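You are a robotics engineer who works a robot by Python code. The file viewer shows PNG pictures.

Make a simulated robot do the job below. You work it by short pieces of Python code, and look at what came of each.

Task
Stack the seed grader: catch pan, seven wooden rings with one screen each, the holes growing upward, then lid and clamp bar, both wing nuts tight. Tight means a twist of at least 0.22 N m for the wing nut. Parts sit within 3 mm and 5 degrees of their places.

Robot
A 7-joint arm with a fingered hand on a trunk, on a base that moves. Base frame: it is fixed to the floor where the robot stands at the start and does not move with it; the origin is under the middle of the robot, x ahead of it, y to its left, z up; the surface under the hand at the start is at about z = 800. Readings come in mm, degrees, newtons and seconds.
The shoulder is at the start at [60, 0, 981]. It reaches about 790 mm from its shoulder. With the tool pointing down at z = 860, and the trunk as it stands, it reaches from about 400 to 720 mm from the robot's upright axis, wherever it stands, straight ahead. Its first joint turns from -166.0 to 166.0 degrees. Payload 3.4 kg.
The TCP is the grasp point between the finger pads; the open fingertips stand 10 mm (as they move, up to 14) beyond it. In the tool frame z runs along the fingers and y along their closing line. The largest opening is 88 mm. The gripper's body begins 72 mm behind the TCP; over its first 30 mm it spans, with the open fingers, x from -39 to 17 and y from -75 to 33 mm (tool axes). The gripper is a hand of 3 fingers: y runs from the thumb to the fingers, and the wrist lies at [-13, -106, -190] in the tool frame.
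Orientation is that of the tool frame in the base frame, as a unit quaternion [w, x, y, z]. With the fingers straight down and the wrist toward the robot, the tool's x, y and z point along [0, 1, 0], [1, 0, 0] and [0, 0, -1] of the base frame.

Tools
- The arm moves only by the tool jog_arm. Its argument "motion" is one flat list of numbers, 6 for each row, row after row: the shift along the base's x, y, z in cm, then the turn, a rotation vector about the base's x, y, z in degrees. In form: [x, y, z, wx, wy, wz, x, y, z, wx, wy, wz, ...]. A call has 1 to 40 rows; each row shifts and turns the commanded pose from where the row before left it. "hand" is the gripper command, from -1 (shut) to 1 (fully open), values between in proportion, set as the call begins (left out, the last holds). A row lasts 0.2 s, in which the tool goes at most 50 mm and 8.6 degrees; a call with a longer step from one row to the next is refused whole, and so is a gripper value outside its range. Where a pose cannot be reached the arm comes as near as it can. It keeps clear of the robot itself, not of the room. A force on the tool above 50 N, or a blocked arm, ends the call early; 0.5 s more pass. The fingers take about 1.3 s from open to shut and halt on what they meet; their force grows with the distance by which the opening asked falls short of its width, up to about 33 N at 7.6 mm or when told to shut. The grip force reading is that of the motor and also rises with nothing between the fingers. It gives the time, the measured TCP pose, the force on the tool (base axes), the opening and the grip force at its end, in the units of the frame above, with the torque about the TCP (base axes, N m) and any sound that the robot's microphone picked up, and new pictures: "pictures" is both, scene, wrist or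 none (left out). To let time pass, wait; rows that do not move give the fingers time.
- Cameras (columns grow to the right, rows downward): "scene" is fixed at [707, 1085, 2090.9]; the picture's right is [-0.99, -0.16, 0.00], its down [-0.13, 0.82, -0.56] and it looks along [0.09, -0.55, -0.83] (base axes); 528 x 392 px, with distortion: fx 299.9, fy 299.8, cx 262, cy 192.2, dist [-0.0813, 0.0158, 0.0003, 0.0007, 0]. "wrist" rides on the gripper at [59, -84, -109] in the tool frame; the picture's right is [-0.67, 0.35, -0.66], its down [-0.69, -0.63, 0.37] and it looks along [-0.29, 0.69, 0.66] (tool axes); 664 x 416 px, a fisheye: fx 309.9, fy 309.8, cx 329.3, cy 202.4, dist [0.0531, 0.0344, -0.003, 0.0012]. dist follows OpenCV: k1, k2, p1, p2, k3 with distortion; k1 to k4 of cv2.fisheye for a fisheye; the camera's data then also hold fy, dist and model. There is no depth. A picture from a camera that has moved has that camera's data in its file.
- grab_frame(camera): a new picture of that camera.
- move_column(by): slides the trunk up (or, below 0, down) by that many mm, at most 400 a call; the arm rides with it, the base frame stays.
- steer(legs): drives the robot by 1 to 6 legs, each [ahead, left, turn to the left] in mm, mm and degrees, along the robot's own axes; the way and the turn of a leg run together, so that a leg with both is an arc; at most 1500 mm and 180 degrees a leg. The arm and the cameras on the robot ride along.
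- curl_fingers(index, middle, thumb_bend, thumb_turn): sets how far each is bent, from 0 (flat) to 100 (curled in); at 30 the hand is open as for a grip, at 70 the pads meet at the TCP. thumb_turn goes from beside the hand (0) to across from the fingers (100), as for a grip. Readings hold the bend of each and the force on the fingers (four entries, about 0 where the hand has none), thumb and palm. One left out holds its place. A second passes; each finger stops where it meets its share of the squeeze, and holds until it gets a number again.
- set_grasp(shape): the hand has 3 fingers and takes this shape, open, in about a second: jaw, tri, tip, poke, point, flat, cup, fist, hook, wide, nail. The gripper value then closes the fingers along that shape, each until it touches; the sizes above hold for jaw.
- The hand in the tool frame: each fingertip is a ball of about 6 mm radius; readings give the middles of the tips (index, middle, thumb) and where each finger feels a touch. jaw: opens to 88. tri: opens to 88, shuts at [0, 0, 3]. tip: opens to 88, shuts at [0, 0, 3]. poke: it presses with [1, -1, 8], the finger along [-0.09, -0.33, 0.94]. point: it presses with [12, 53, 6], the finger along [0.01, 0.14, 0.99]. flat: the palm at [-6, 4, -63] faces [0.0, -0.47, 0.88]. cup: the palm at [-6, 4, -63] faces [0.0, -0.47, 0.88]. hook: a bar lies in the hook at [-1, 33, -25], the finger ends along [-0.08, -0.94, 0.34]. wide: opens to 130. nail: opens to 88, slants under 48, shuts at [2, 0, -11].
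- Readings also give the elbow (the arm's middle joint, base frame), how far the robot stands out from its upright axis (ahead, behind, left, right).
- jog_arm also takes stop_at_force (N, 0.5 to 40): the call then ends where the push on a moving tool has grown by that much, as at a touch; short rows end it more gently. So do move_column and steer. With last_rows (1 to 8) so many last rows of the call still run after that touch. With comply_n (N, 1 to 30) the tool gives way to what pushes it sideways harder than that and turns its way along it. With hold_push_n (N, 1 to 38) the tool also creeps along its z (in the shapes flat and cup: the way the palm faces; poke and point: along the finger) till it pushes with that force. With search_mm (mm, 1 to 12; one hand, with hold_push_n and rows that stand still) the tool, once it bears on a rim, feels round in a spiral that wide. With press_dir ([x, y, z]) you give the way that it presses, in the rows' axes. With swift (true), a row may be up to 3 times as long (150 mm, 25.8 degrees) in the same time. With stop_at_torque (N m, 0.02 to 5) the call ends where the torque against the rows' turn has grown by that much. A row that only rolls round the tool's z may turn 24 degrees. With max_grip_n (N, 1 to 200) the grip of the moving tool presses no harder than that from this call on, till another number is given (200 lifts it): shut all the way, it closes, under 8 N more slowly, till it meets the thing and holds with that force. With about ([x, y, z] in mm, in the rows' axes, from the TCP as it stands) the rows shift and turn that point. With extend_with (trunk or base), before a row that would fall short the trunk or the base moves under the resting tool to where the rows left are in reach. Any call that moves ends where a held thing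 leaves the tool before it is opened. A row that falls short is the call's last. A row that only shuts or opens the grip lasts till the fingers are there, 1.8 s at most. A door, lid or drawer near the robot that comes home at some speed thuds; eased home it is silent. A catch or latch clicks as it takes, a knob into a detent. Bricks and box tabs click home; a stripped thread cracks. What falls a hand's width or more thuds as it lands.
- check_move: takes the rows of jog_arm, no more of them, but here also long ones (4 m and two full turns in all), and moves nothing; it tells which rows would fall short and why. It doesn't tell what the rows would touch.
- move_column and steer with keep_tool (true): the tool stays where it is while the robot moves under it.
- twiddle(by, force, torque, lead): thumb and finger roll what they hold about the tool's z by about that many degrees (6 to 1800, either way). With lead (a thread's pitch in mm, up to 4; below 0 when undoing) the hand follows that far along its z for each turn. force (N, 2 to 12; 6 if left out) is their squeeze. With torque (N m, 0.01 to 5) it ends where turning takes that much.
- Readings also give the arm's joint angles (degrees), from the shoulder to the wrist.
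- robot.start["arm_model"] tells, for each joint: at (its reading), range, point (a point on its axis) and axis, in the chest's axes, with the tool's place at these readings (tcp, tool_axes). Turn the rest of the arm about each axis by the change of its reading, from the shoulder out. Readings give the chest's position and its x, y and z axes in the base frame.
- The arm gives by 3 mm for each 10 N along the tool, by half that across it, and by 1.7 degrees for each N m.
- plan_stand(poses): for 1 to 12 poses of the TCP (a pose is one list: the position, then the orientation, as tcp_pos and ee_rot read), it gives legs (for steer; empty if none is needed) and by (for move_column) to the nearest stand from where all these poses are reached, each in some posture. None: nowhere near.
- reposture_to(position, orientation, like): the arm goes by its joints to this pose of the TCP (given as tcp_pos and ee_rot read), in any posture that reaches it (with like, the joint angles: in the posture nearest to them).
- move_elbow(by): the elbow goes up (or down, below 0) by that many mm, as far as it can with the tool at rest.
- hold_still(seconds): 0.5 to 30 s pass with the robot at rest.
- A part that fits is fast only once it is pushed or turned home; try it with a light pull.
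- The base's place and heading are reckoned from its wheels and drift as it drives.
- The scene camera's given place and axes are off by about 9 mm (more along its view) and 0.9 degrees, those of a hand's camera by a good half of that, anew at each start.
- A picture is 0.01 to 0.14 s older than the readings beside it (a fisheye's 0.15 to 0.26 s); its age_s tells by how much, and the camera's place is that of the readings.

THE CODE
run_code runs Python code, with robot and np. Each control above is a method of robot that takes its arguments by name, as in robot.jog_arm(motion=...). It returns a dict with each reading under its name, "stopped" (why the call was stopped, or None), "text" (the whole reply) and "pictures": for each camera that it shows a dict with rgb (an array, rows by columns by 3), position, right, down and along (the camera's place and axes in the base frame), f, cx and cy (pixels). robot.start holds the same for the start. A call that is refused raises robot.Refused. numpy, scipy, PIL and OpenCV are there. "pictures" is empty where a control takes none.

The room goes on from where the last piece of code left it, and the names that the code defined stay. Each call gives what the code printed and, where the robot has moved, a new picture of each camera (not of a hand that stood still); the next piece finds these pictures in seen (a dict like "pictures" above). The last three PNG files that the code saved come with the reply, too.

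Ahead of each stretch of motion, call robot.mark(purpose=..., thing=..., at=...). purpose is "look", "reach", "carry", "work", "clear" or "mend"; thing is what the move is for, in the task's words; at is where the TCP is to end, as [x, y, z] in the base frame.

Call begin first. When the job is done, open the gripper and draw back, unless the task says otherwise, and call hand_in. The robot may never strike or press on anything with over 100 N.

Request:
begin()

```text
The code runs in /workdir/runs/start0.
time_s: 0.0
tcp_pos: [453.4, 106.3, 1266.1]
ee_rot: [0.001, 0.707, 0.707, 0.0]
contact_force: [-0.6, 0.9, 0.0]
torque: [-0.02, -0.02, -0.02]
grip_width: 87.9
grasp_force: 0.0
shape: jaw
bend: [30.0, 30.0, 30.0, 97.0]
finger forces: [0.1, 0.0, 0.0, 0.1, 0.1, 0.1]
fingertips: [[4.5, 48.8, 1.1], [-9.1, 50.2, 3.2], [-0.2, -50.4, 0.7]]
joint angles: [-22.4, 12.1, -7.0, 37.5, -8.1, 94.6, 12.7]
elbow: [143.3, 29.3, 1225.5]
trunk travel left (down, up): [-454.0, 136.0]
robot x, y, heading: [2.1, 1.3, -0.1]
stands out: [517.0, 245.0, 240.0, 236.0]
chest position: [-1.5, 0.5, 980.2]
chest axes: [[1.0, 0.0, 0.0004], [0.0, 1.0, -0.0007], [-0.0004, 0.0007, 1.0]]
at 0 s; pictures: scene, wrist
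```

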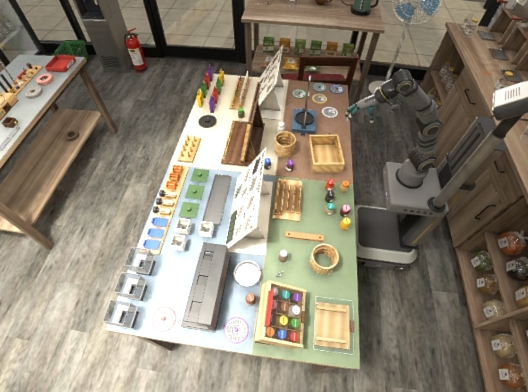

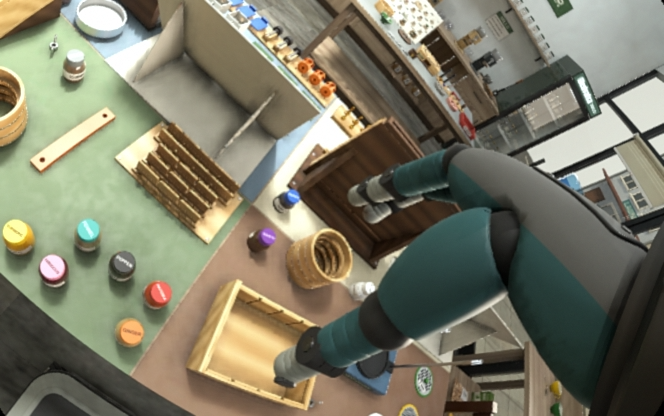

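```python
from PIL import Image
import cv2, json
st=robot.start
print(st.keys())
for k,v in st.items():
    if k not in('pictures','text'): print(k,v)
for c,p in st['pictures'].items():
    print(c,{k:v for k,v in p.items() if k!='rgb'})
s=st['pictures']['scene']['rgb']
Image.fromarray(s).crop((170,50,400,210)).resize((1380,960),Image.LANCZOS).save('a.png')
Image.fromarray(s).crop((90,150,390,380)).resize((1500,1150),Image.LANCZOS).save('b.png')
Image.fromarray(st['pictures']['wrist']['rgb']).resize((1660,1040),Image.LANCZOS).save('c.png')
```

```text
dict_keys(['stopped', 'text', 'time_s', 'tcp_pos', 'ee_rot', 'contact_force', 'torque', 'grip_width', 'grasp_force', 'shape', 'bend', 'finger forces', 'fingertips', 'joint angles', 'elbow', 'trunk travel left (down, up)', 'robot x, y, heading', 'stands out', 'chest position', 'chest axes', 'pictures', 'arm_model'])
stopped None
time_s 0.0
tcp_pos [453.4, 106.3, 1266.1]
ee_rot [0.001, 0.707, 0.707, 0.0]
contact_force [-0.6, 0.9, 0.0]
torque [-0.02, -0.02, -0.02]
grip_width 87.9
grasp_force 0.0
shape jaw
bend [30.0, 30.0, 30.0, 97.0]
finger forces [0.1, 0.0, 0.0, 0.1, 0.1, 0.1]
fingertips [[4.5, 48.8, 1.1], [-9.1, 50.2, 3.2], [-0.2, -50.4, 0.7]]
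joint angles [-22.4, 12.1, -7.0, 37.5, -8.1, 94.6, 12.7]
elbow [143.3, 29.3, 1225.5]
trunk travel left (down, up) [-454.0, 136.0]
robot x, y, heading [2.1, 1.3, -0.1]
stands out [517.0, 245.0, 240.0, 236.0]
chest position [-1.5, 0.5, 980.2]
chest axes [[1.0, 0.0, 0.0004], [0.0, 1.0, -0.0007], [-0.0004, 0.0007, 1.0]]
arm_model {'at': [-22.36, 12.1, -6.99, 37.54, -8.1, 94.55, 12.73], 'range': [[-164.0, 164.0], [-84.0, 118.0], [-147.0, 147.0], [2.0, 147.0], [-164.0, 164.0], [-115.0, 115.0], [-172.0, 172.0]], 'point': [[60.3, -0.6, -153.2], [60.4, -0.7, 0.3], [75.6, 5.5, 76.7], [143.3, 28.7, 247.8], [194.2, 45.2, 338.3], [348.2, 91.4, 475.3], [390.3, 91.5, 419.3]], 'axis': [[-0.0004, 0.0007, -1.0], [-0.3804, 0.9248, 0.0008], [0.1943, 0.0791, 0.9778], [-0.2675, 0.9632, -0.0247], [0.7291, 0.2191, 0.6484], [-0.176, 0.9755, -0.1317], [0.6015, 0.0007, -0.7989]], 'slides': [False, False, False, False, False, False, False], 'tcp': [454.0, 104.3, 285.4], 'tool_axes': [[-0.0001, 1.0, 0.0008], [1.0, 0.0001, -0.0004], [-0.0004, 0.0008, -1.0]]}
scene {'position': array([ 707. , 1085. , 2090.9]), 'right': array([-0.9873, -0.1591,  0.    ]), 'down': array([-0.1317,  0.8173, -0.5609]), 'along': array([ 0.0892, -0.5538, -0.8279]), 'f': 299.9, 'cx': 262.0, 'cy': 192.2, 'fy': 299.8, 'dist': array([-0.0813,  0.0158,  0.0003,  0.0007,  0.    ]), 'model': 'radial', 'age_s': 0.021}
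wrist {'position': array([ 368.6,  165.3, 1374.5]), 'right': array([ 0.3479, -0.6684,  0.6575]), 'down': array([-0.6284, -0.6867, -0.3655]), 'along': array([ 0.6958, -0.286 , -0.6589]), 'f': 309.9, 'cx': 329.3, 'cy': 202.4, 'fy': 309.8, 'dist': array([ 0.0531,  0.0344, -0.003 ,  0.0012]), 'model': 'fisheye', 'age_s': 0.172}
at 0 s; pictures: a.png, b.png, c.png
```

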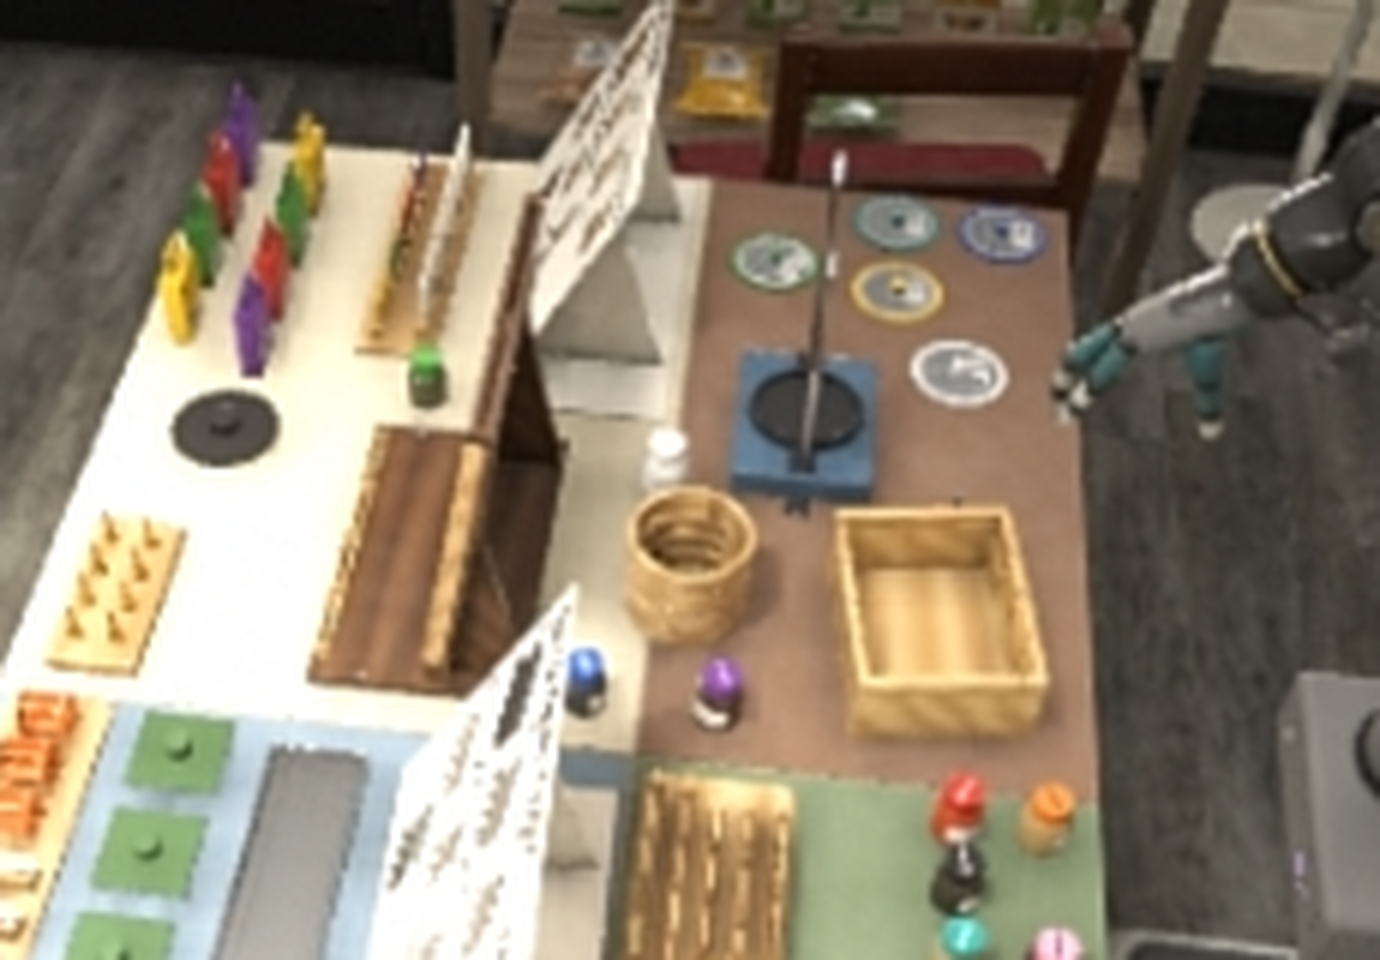

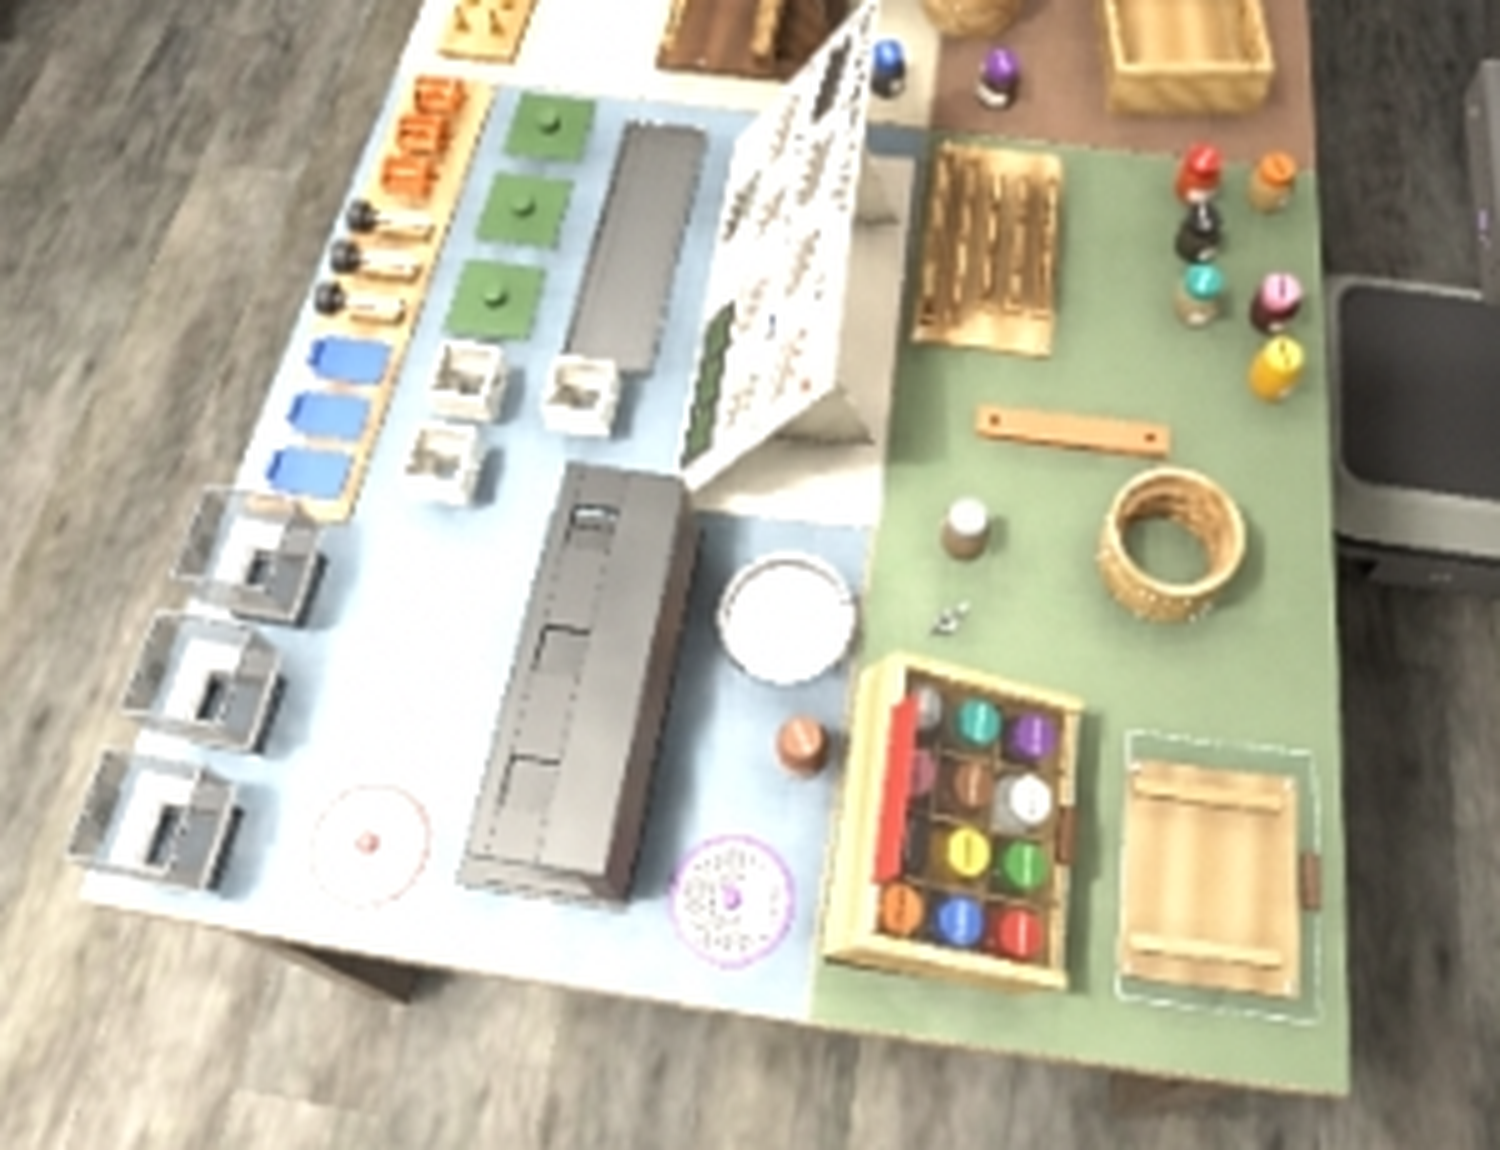

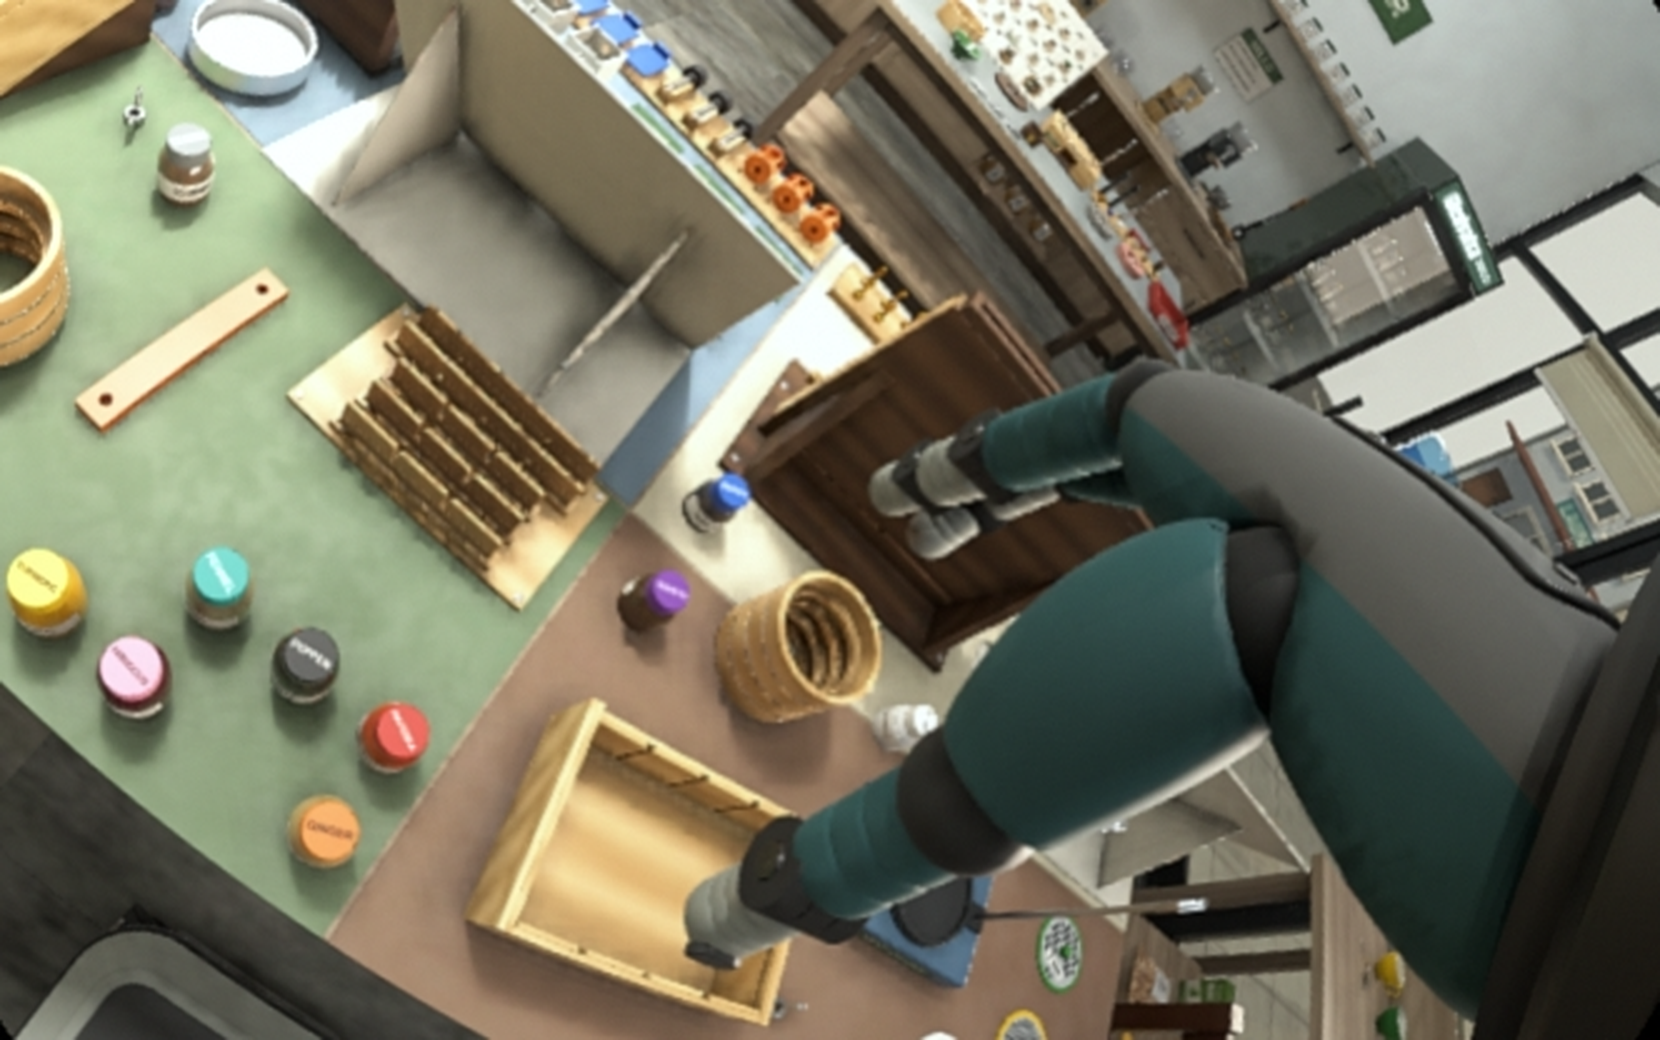

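```python
from scipy.spatial.transform import Rotation as Rot
np.set_printoptions(precision=1,suppress=True,linewidth=160)
def K(p): return np.array([[p['f'],0,p['cx']],[0,p.get('fy',p['f']),p['cy']],[0,0,1.]])
def RC(p):
    R=np.array([p['right'],p['down'],p['along']],float).T
    u,s,vt=np.linalg.svd(R); return u@vt
def rays(p,uv):
    uv=np.array(uv,float).reshape(-1,1,2)
    if p['model']=='fisheye':
        x=(uv[:,0,0]-p['cx'])/p['f']; y=(uv[:,0,1]-p['cy'])/p['fy']
        td=np.hypot(x,y); t=td.copy(); k=p['dist']
        for _ in range(15):
            f=t*(1+k[0]*t**2+k[1]*t**4+k[2]*t**6+k[3]*t**8)-td
            df=1+3*k[0]*t**2+5*k[1]*t**4+7*k[2]*t**6+9*k[3]*t**8
            t-=f/df
        s=np.sin(t)/np.maximum(td,1e-9)
        d=np.stack([x*s,y*s,np.cos(t)],1)
    else:
        n=cv2.undistortPoints(uv,K(p),np.array(p['dist'])).reshape(-1,2)
        d=np.c_[n,np.ones(len(n))]; d/=np.linalg.norm(d,axis=1)[:,None]
    return d@RC(p).T
def bp(p,uv,z):
    d=rays(p,uv); o=np.array(p['position'])
    r=o+d*((z-o[2])/d[:,2])[:,None]
    return r[0] if len(r)==1 else r
def proj(p,X):
    X=np.array(X,float); sh=X.shape[:-1]; X=X.reshape(-1,3)
    c=(X-np.array(p['position']))@RC(p)
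    k=p['dist']
    if p['model']=='fisheye':
        r=np.hypot(c[:,0],c[:,1]); t=np.arctan2(r,c[:,2])
        td=t*(1+k[0]*t**2+k[1]*t**4+k[2]*t**6+k[3]*t**8)
        s=td/np.maximum(r,1e-9); x=c[:,0]*s; y=c[:,1]*s
    else:
        x0=c[:,0]/c[:,2]; y0=c[:,1]/c[:,2]; r2=x0**2+y0**2
        f=1+k[0]*r2+k[1]*r2**2+k[4]*r2**3
        x=x0*f+2*k[2]*x0*y0+k[3]*(r2+2*x0**2); y=y0*f+k[2]*(r2+2*y0**2)+2*k[3]*x0*y0
    return np.stack([p['f']*x+p['cx'],p['fy']*y+p['cy']],1).reshape(sh+(2,))
def ortho(p,x0,x1,y0,y1,z,s=1.0,grid=50,name=None):
    # picture: up=+x, left=+y
    H=int((x1-x0)*s); W=int((y1-y0)*s)
    xs=x1-(np.arange(H)+.5)/s; ys=y1-(np.arange(W)+.5)/s
    X,Y=np.meshgrid(xs,ys,indexing='ij')
    uv=proj(p,np.stack([X,Y,np.full_like(X,z)],-1)).astype(np.float32)
    im=cv2.remap(np.ascontiguousarray(p['rgb']),uv[...,0],uv[...,1],cv2.INTER_CUBIC)
    if grid:
        for x in np.arange(np.ceil(x0/grid)*grid,x1,grid):
            r=int((x1-x)*s); cv2.line(im,(0,r),(12,r),(255,0,0),1); cv2.putText(im,str(int(x)),(14,r+4),0,0.45,(255,0,0),1)
            for y in np.arange(np.ceil(y0/grid)*grid,y1,grid):
                cv2.drawMarker(im,(int((y1-y)*s),r),(255,0,0),cv2.MARKER_CROSS,5,1)
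        for y in np.arange(np.ceil(y0/grid)*grid,y1,grid):
            c=int((y1-y)*s); cv2.line(im,(c,0),(c,12),(255,0,0),1); cv2.putText(im,str(int(y)),(c-15,26),0,0.45,(255,0,0),1)
    if name: Image.fromarray(im).save(name)
    return im
S0=st['pictures']['scene']; W0=st['pictures']['wrist']
sc=[robot.grab_frame(camera='scene') for i in range(8)]
print(sc[0].keys())
av=np.mean([r['pictures']['scene']['rgb'].astype(float) for r in sc],0)
S0a=dict(S0); S0a['rgb']=av.astype(np.uint8)
ortho(S0a,-400,1700,-1300,1300,800,0.65,100,'a.png')
ortho(W0,100,1100,-700,900,800,1.0,100,'b.png')
```

```text
dict_keys(['stopped', 'text', 'taken', 'pictures'])
at 0 s; pictures: a.png, b.png
```

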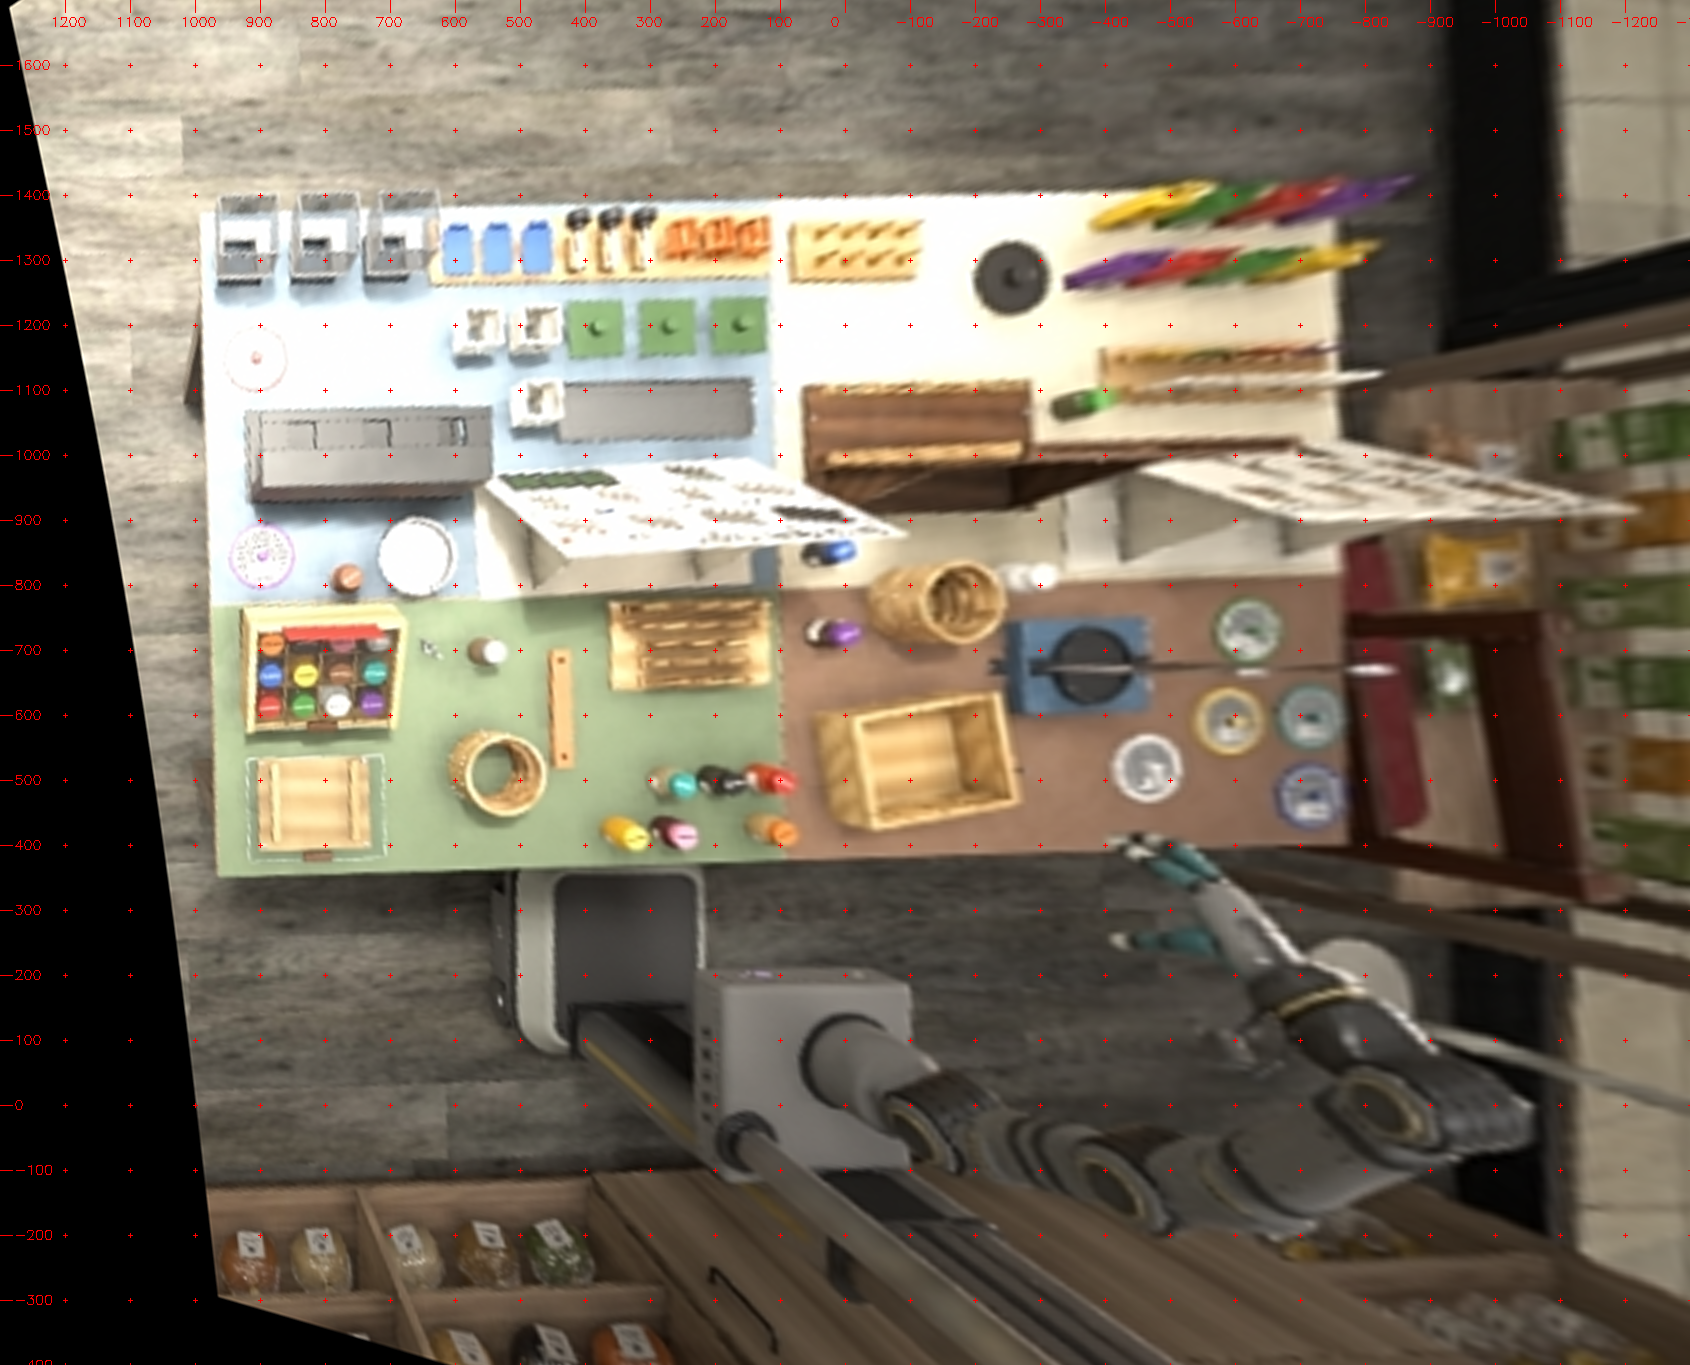

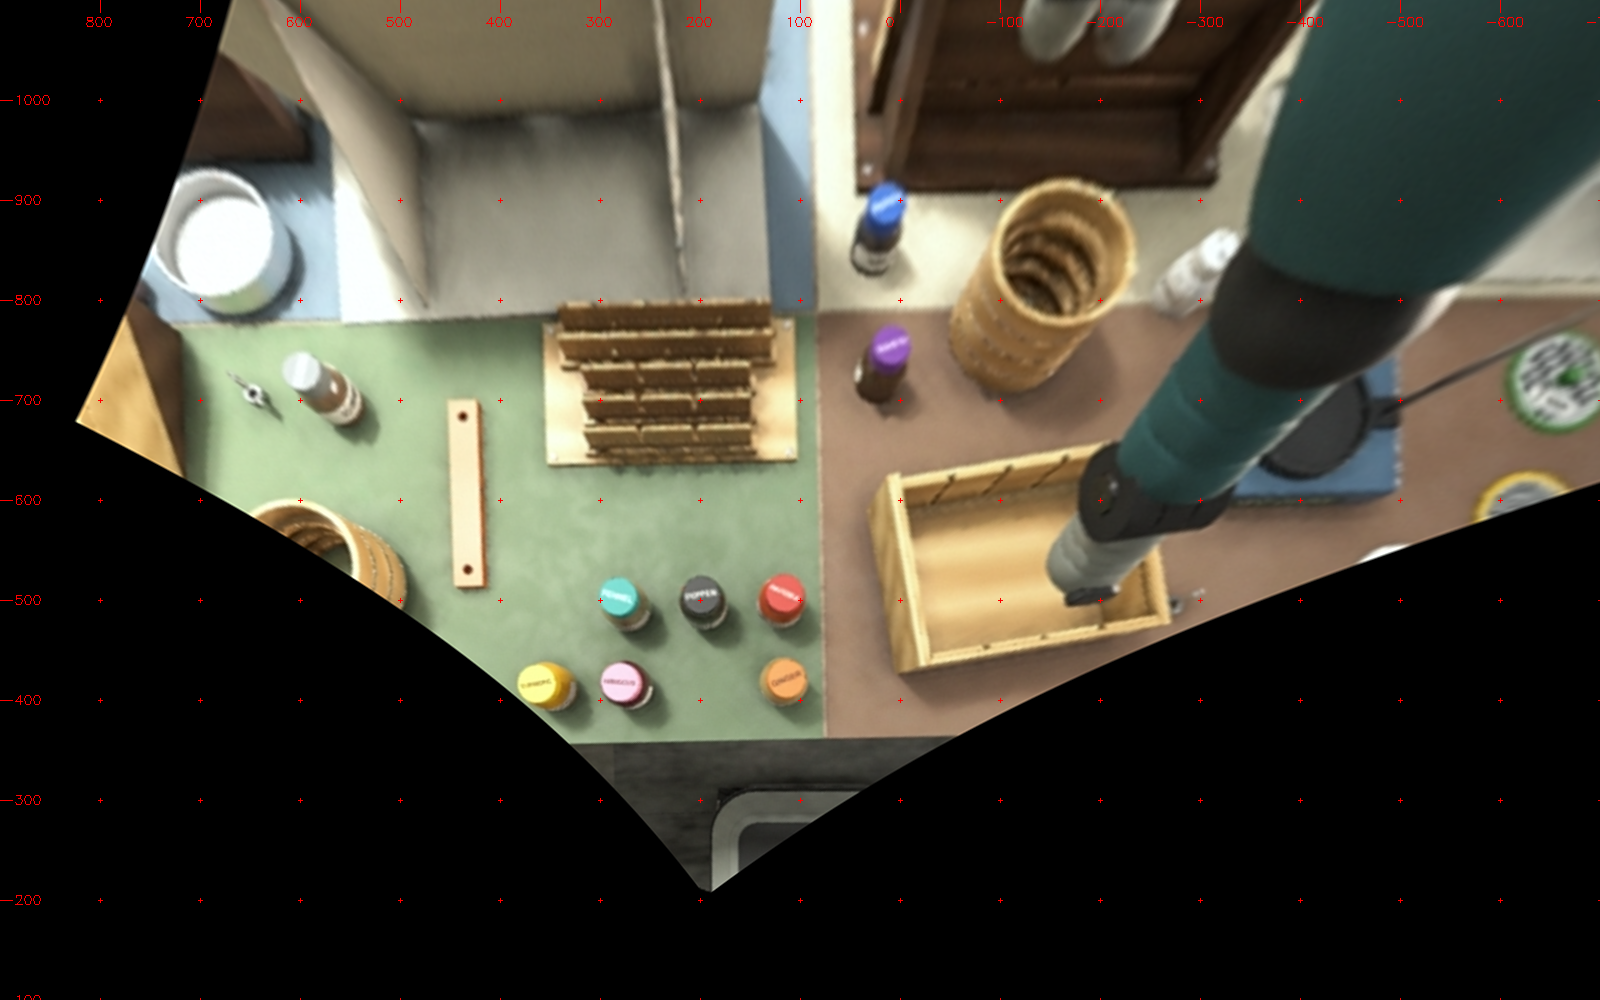

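```python
def grab(cam='wrist',n=4):
    rs=[robot.grab_frame(camera=cam)['pictures'][cam] for i in range(n)]
    p=dict(rs[-1]); p['rgb']=np.mean([r['rgb'].astype(float) for r in rs],0).round().astype(np.uint8); return p
W0a=grab('wrist',6)
def crop(p,box,s,name=None,pts=None,tick=20):
    im=np.array(Image.fromarray(p['rgb']).crop(box).resize((int((box[2]-box[0])*s),int((box[3]-box[1])*s)),Image.BICUBIC))
    if tick:
        for u in range(int(np.ceil(box[0]/tick)*tick),box[2],tick):
            c=int((u-box[0]+.5)*s); cv2.line(im,(c,0),(c,8),(255,0,0),1); cv2.putText(im,str(u),(c-12,20),0,0.4,(255,0,0),1)
        for v in range(int(np.ceil(box[1]/tick)*tick),box[3],tick):
            r=int((v-box[1]+.5)*s); cv2.line(im,(0,r),(8,r),(255,0,0),1); cv2.putText(im,str(v),(10,r+4),0,0.4,(255,0,0),1)
    if pts is not None:
        for q in np.array(pts).reshape(-1,2):
            if np.all(np.abs(q)<5000): cv2.circle(im,(int(round((q[0]-box[0]+.5)*s)),int(round((q[1]-box[1]+.5)*s))),1,(255,0,255),-1)
    if name: Image.fromarray(im).save(name)
    return im
ortho(S0a,-1200,3200,-2200,2200,0,0.3,200,'a.png')
crop(W0a,(0,0,200,190),6,'b.png')
crop(W0a,(260,200,520,416),5,'c.png')
```

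```text
at 0 s; pictures: a.png, b.png, c.png
```

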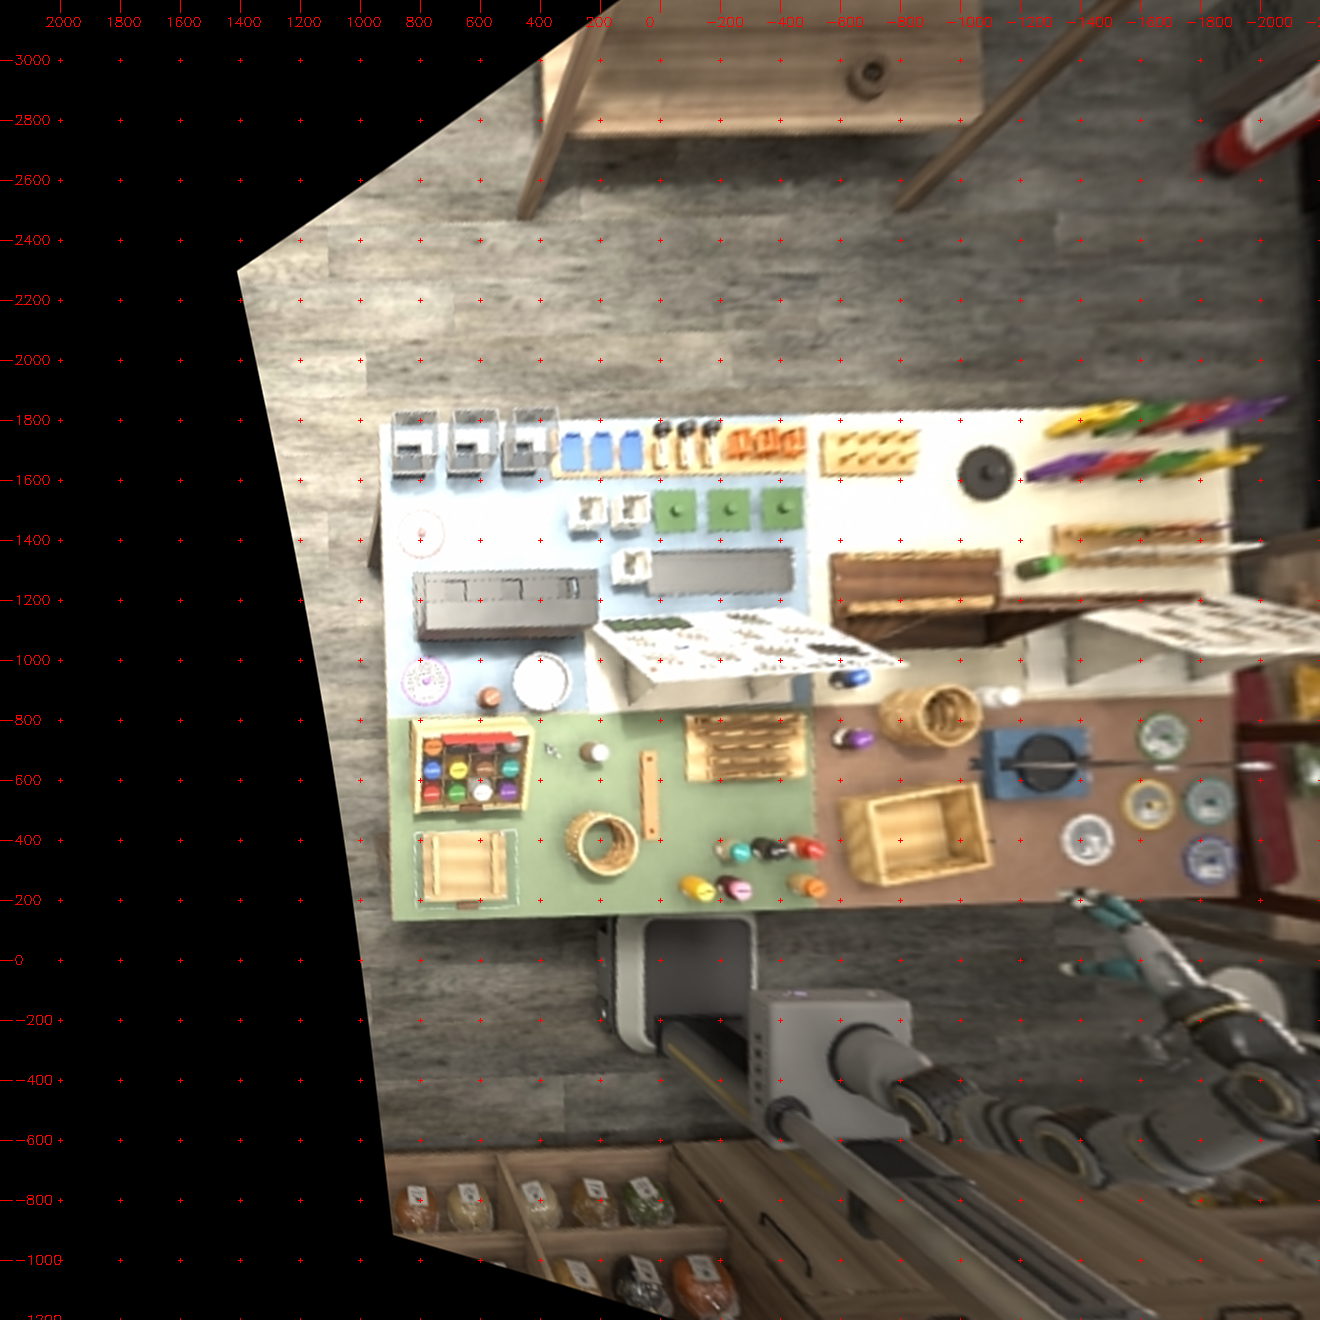

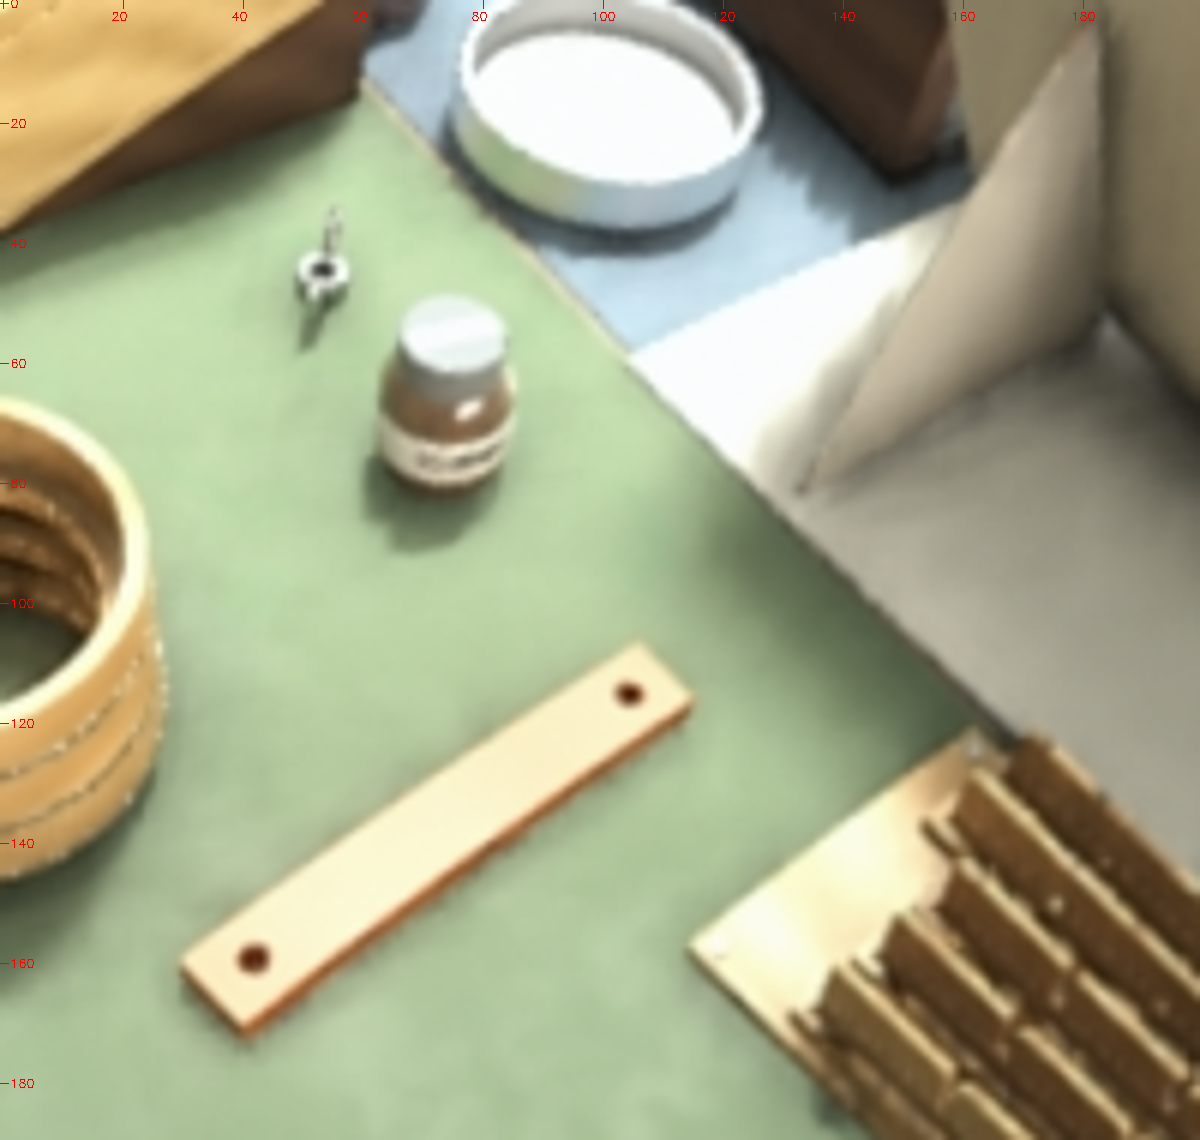

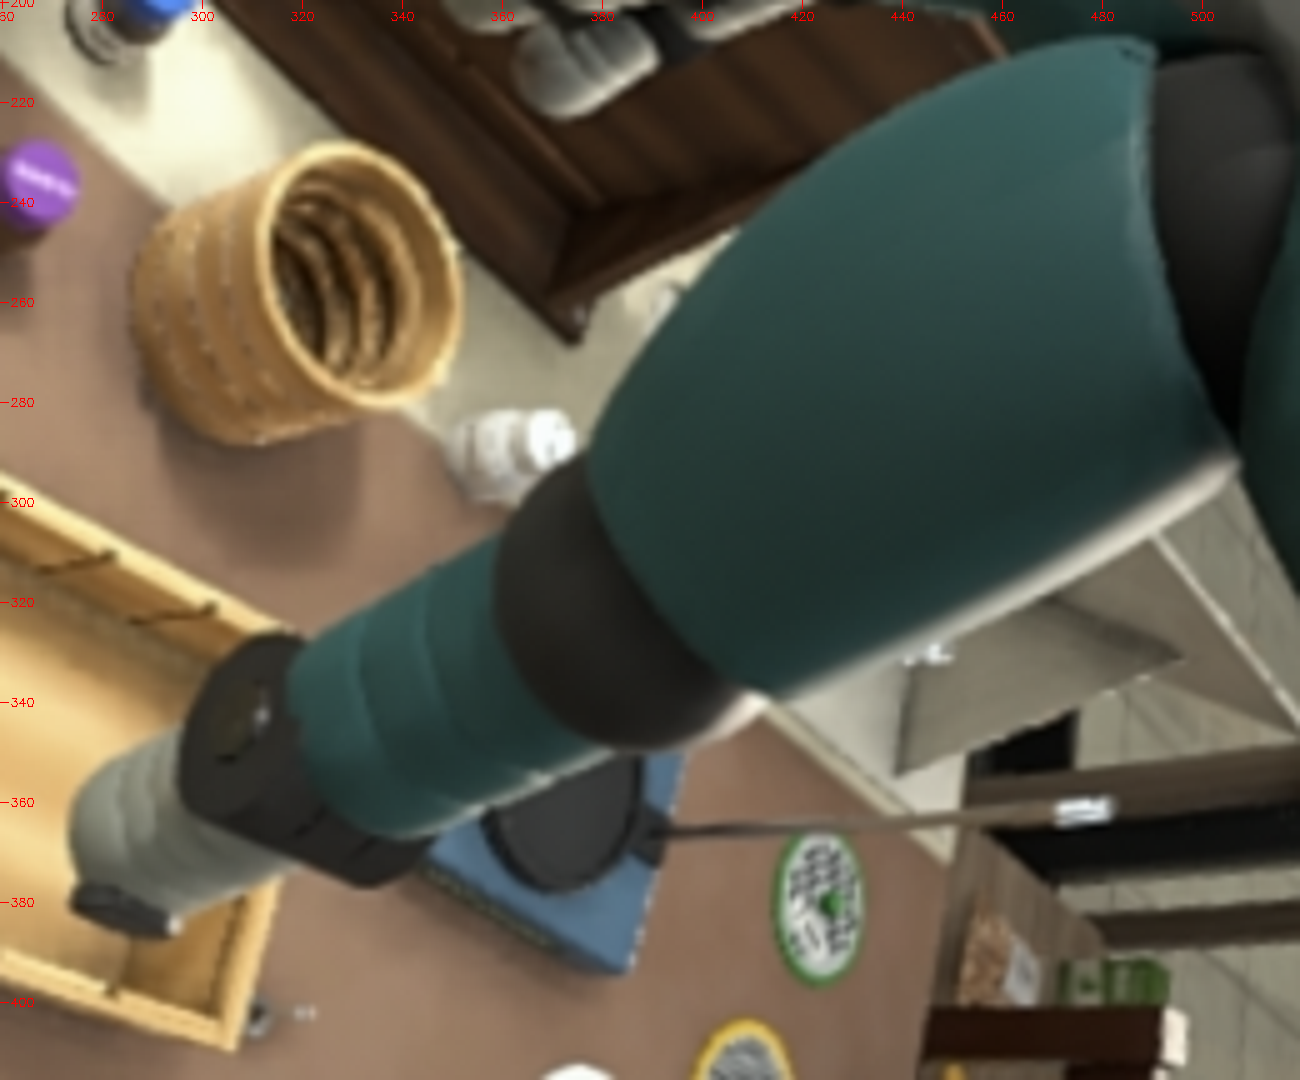

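```python
def tri(obs):
    A=np.zeros((3,3)); b=np.zeros(3)
    for p,uv in obs:
        d=rays(p,[uv])[0]; M=np.eye(3)-np.outer(d,d); A+=M; b+=M@np.array(p['position'])
    X=np.linalg.solve(A,b)
    return X,[np.round(proj(p,X)-np.array(uv),1).tolist() for p,uv in obs]
print('rod top R',tri([(W0a,(482,361)),(S0a,(309.6,75.5))]))
print('rod top L',tri([(W0a,(450,330)),(S0a,(308.3,92.5))]))
print('bar holes',bp(W0a,[(41.3,159),(104.3,115)],810))
print('pan',bp(W0a,[(76,12),(126,17),(104,30),(90,26)],830))
crop(S0a,(340,120,470,280),8,'a.png',tick=10)
crop(S0a,(280,65,360,150),12,'b.png',tick=10)
AM=st['arm_model']
def fk(q,chest=np.zeros(3),Rc=np.eye(3)):
    R=np.eye(3); t=np.zeros(3); pts=[]; axs=[]
    for i in range(7):
        p=np.array(AM['point'][i]); a=np.array(AM['axis'][i]); a=a/np.linalg.norm(a)
        pts.append(R@p+t); axs.append(R@a)
        Ri=Rot.from_rotvec(a*np.radians(q[i]-AM['at'][i])).as_matrix()
        t=R@(p-Ri@p)+t; R=R@Ri
    tcp=R@np.array(AM['tcp'])+t; Rt=R@np.array(AM['tool_axes']).T
    return Rc@tcp+chest,Rc@Rt,np.array(pts)@Rc.T+chest,np.array(axs)@Rc.T
print(fk(st['joint angles'],np.array(st['chest position']))[:3])
print(robot.plan_stand(poses=[[850,665,811,0,0.7071,0.7071,0]]))
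```

```text
rod top R (array([ 673.2, -446.3, 1076.3]), [[-5.3, -2.5], [1.0, -2.1]])
rod top L (array([ 671.7, -299.2, 1071.7]), [[-7.1, -2.3], [0.8, -2.6]])
bar holes [[527.2 428.6 810. ]
 [678.  433.  810. ]]
pan [[786.8 686.9 830. ]
 [886.8 627.  830. ]
 [810.2 610.7 830. ]
 [789.  634.8 830. ]]
(array([ 452.2,  105. , 1265.7]), array([[-0.,  1., -0.],
       [ 1.,  0.,  0.],
       [ 0., -0., -1.]]), array([[  58.8,   -0.1,  827. ],
       [  58.9,   -0.2,  980.5],
       [  74.1,    6. , 1056.9],
       [ 141.8,   29.3, 1228. ],
       [ 192.6,   45.8, 1318.5],
       [ 346.5,   92. , 1455.7],
       [ 388.6,   92.1, 1399.6]]))
{'stopped': None, 'text': 'legs: [[300.0, 525.0, 0.0]]\nby: -200.0', 'legs': [[300.0, 525.0, 0.0]], 'by': -200.0, 'pictures': {}}
at 0 s; pictures: scene, wrist, a.png, b.png
```

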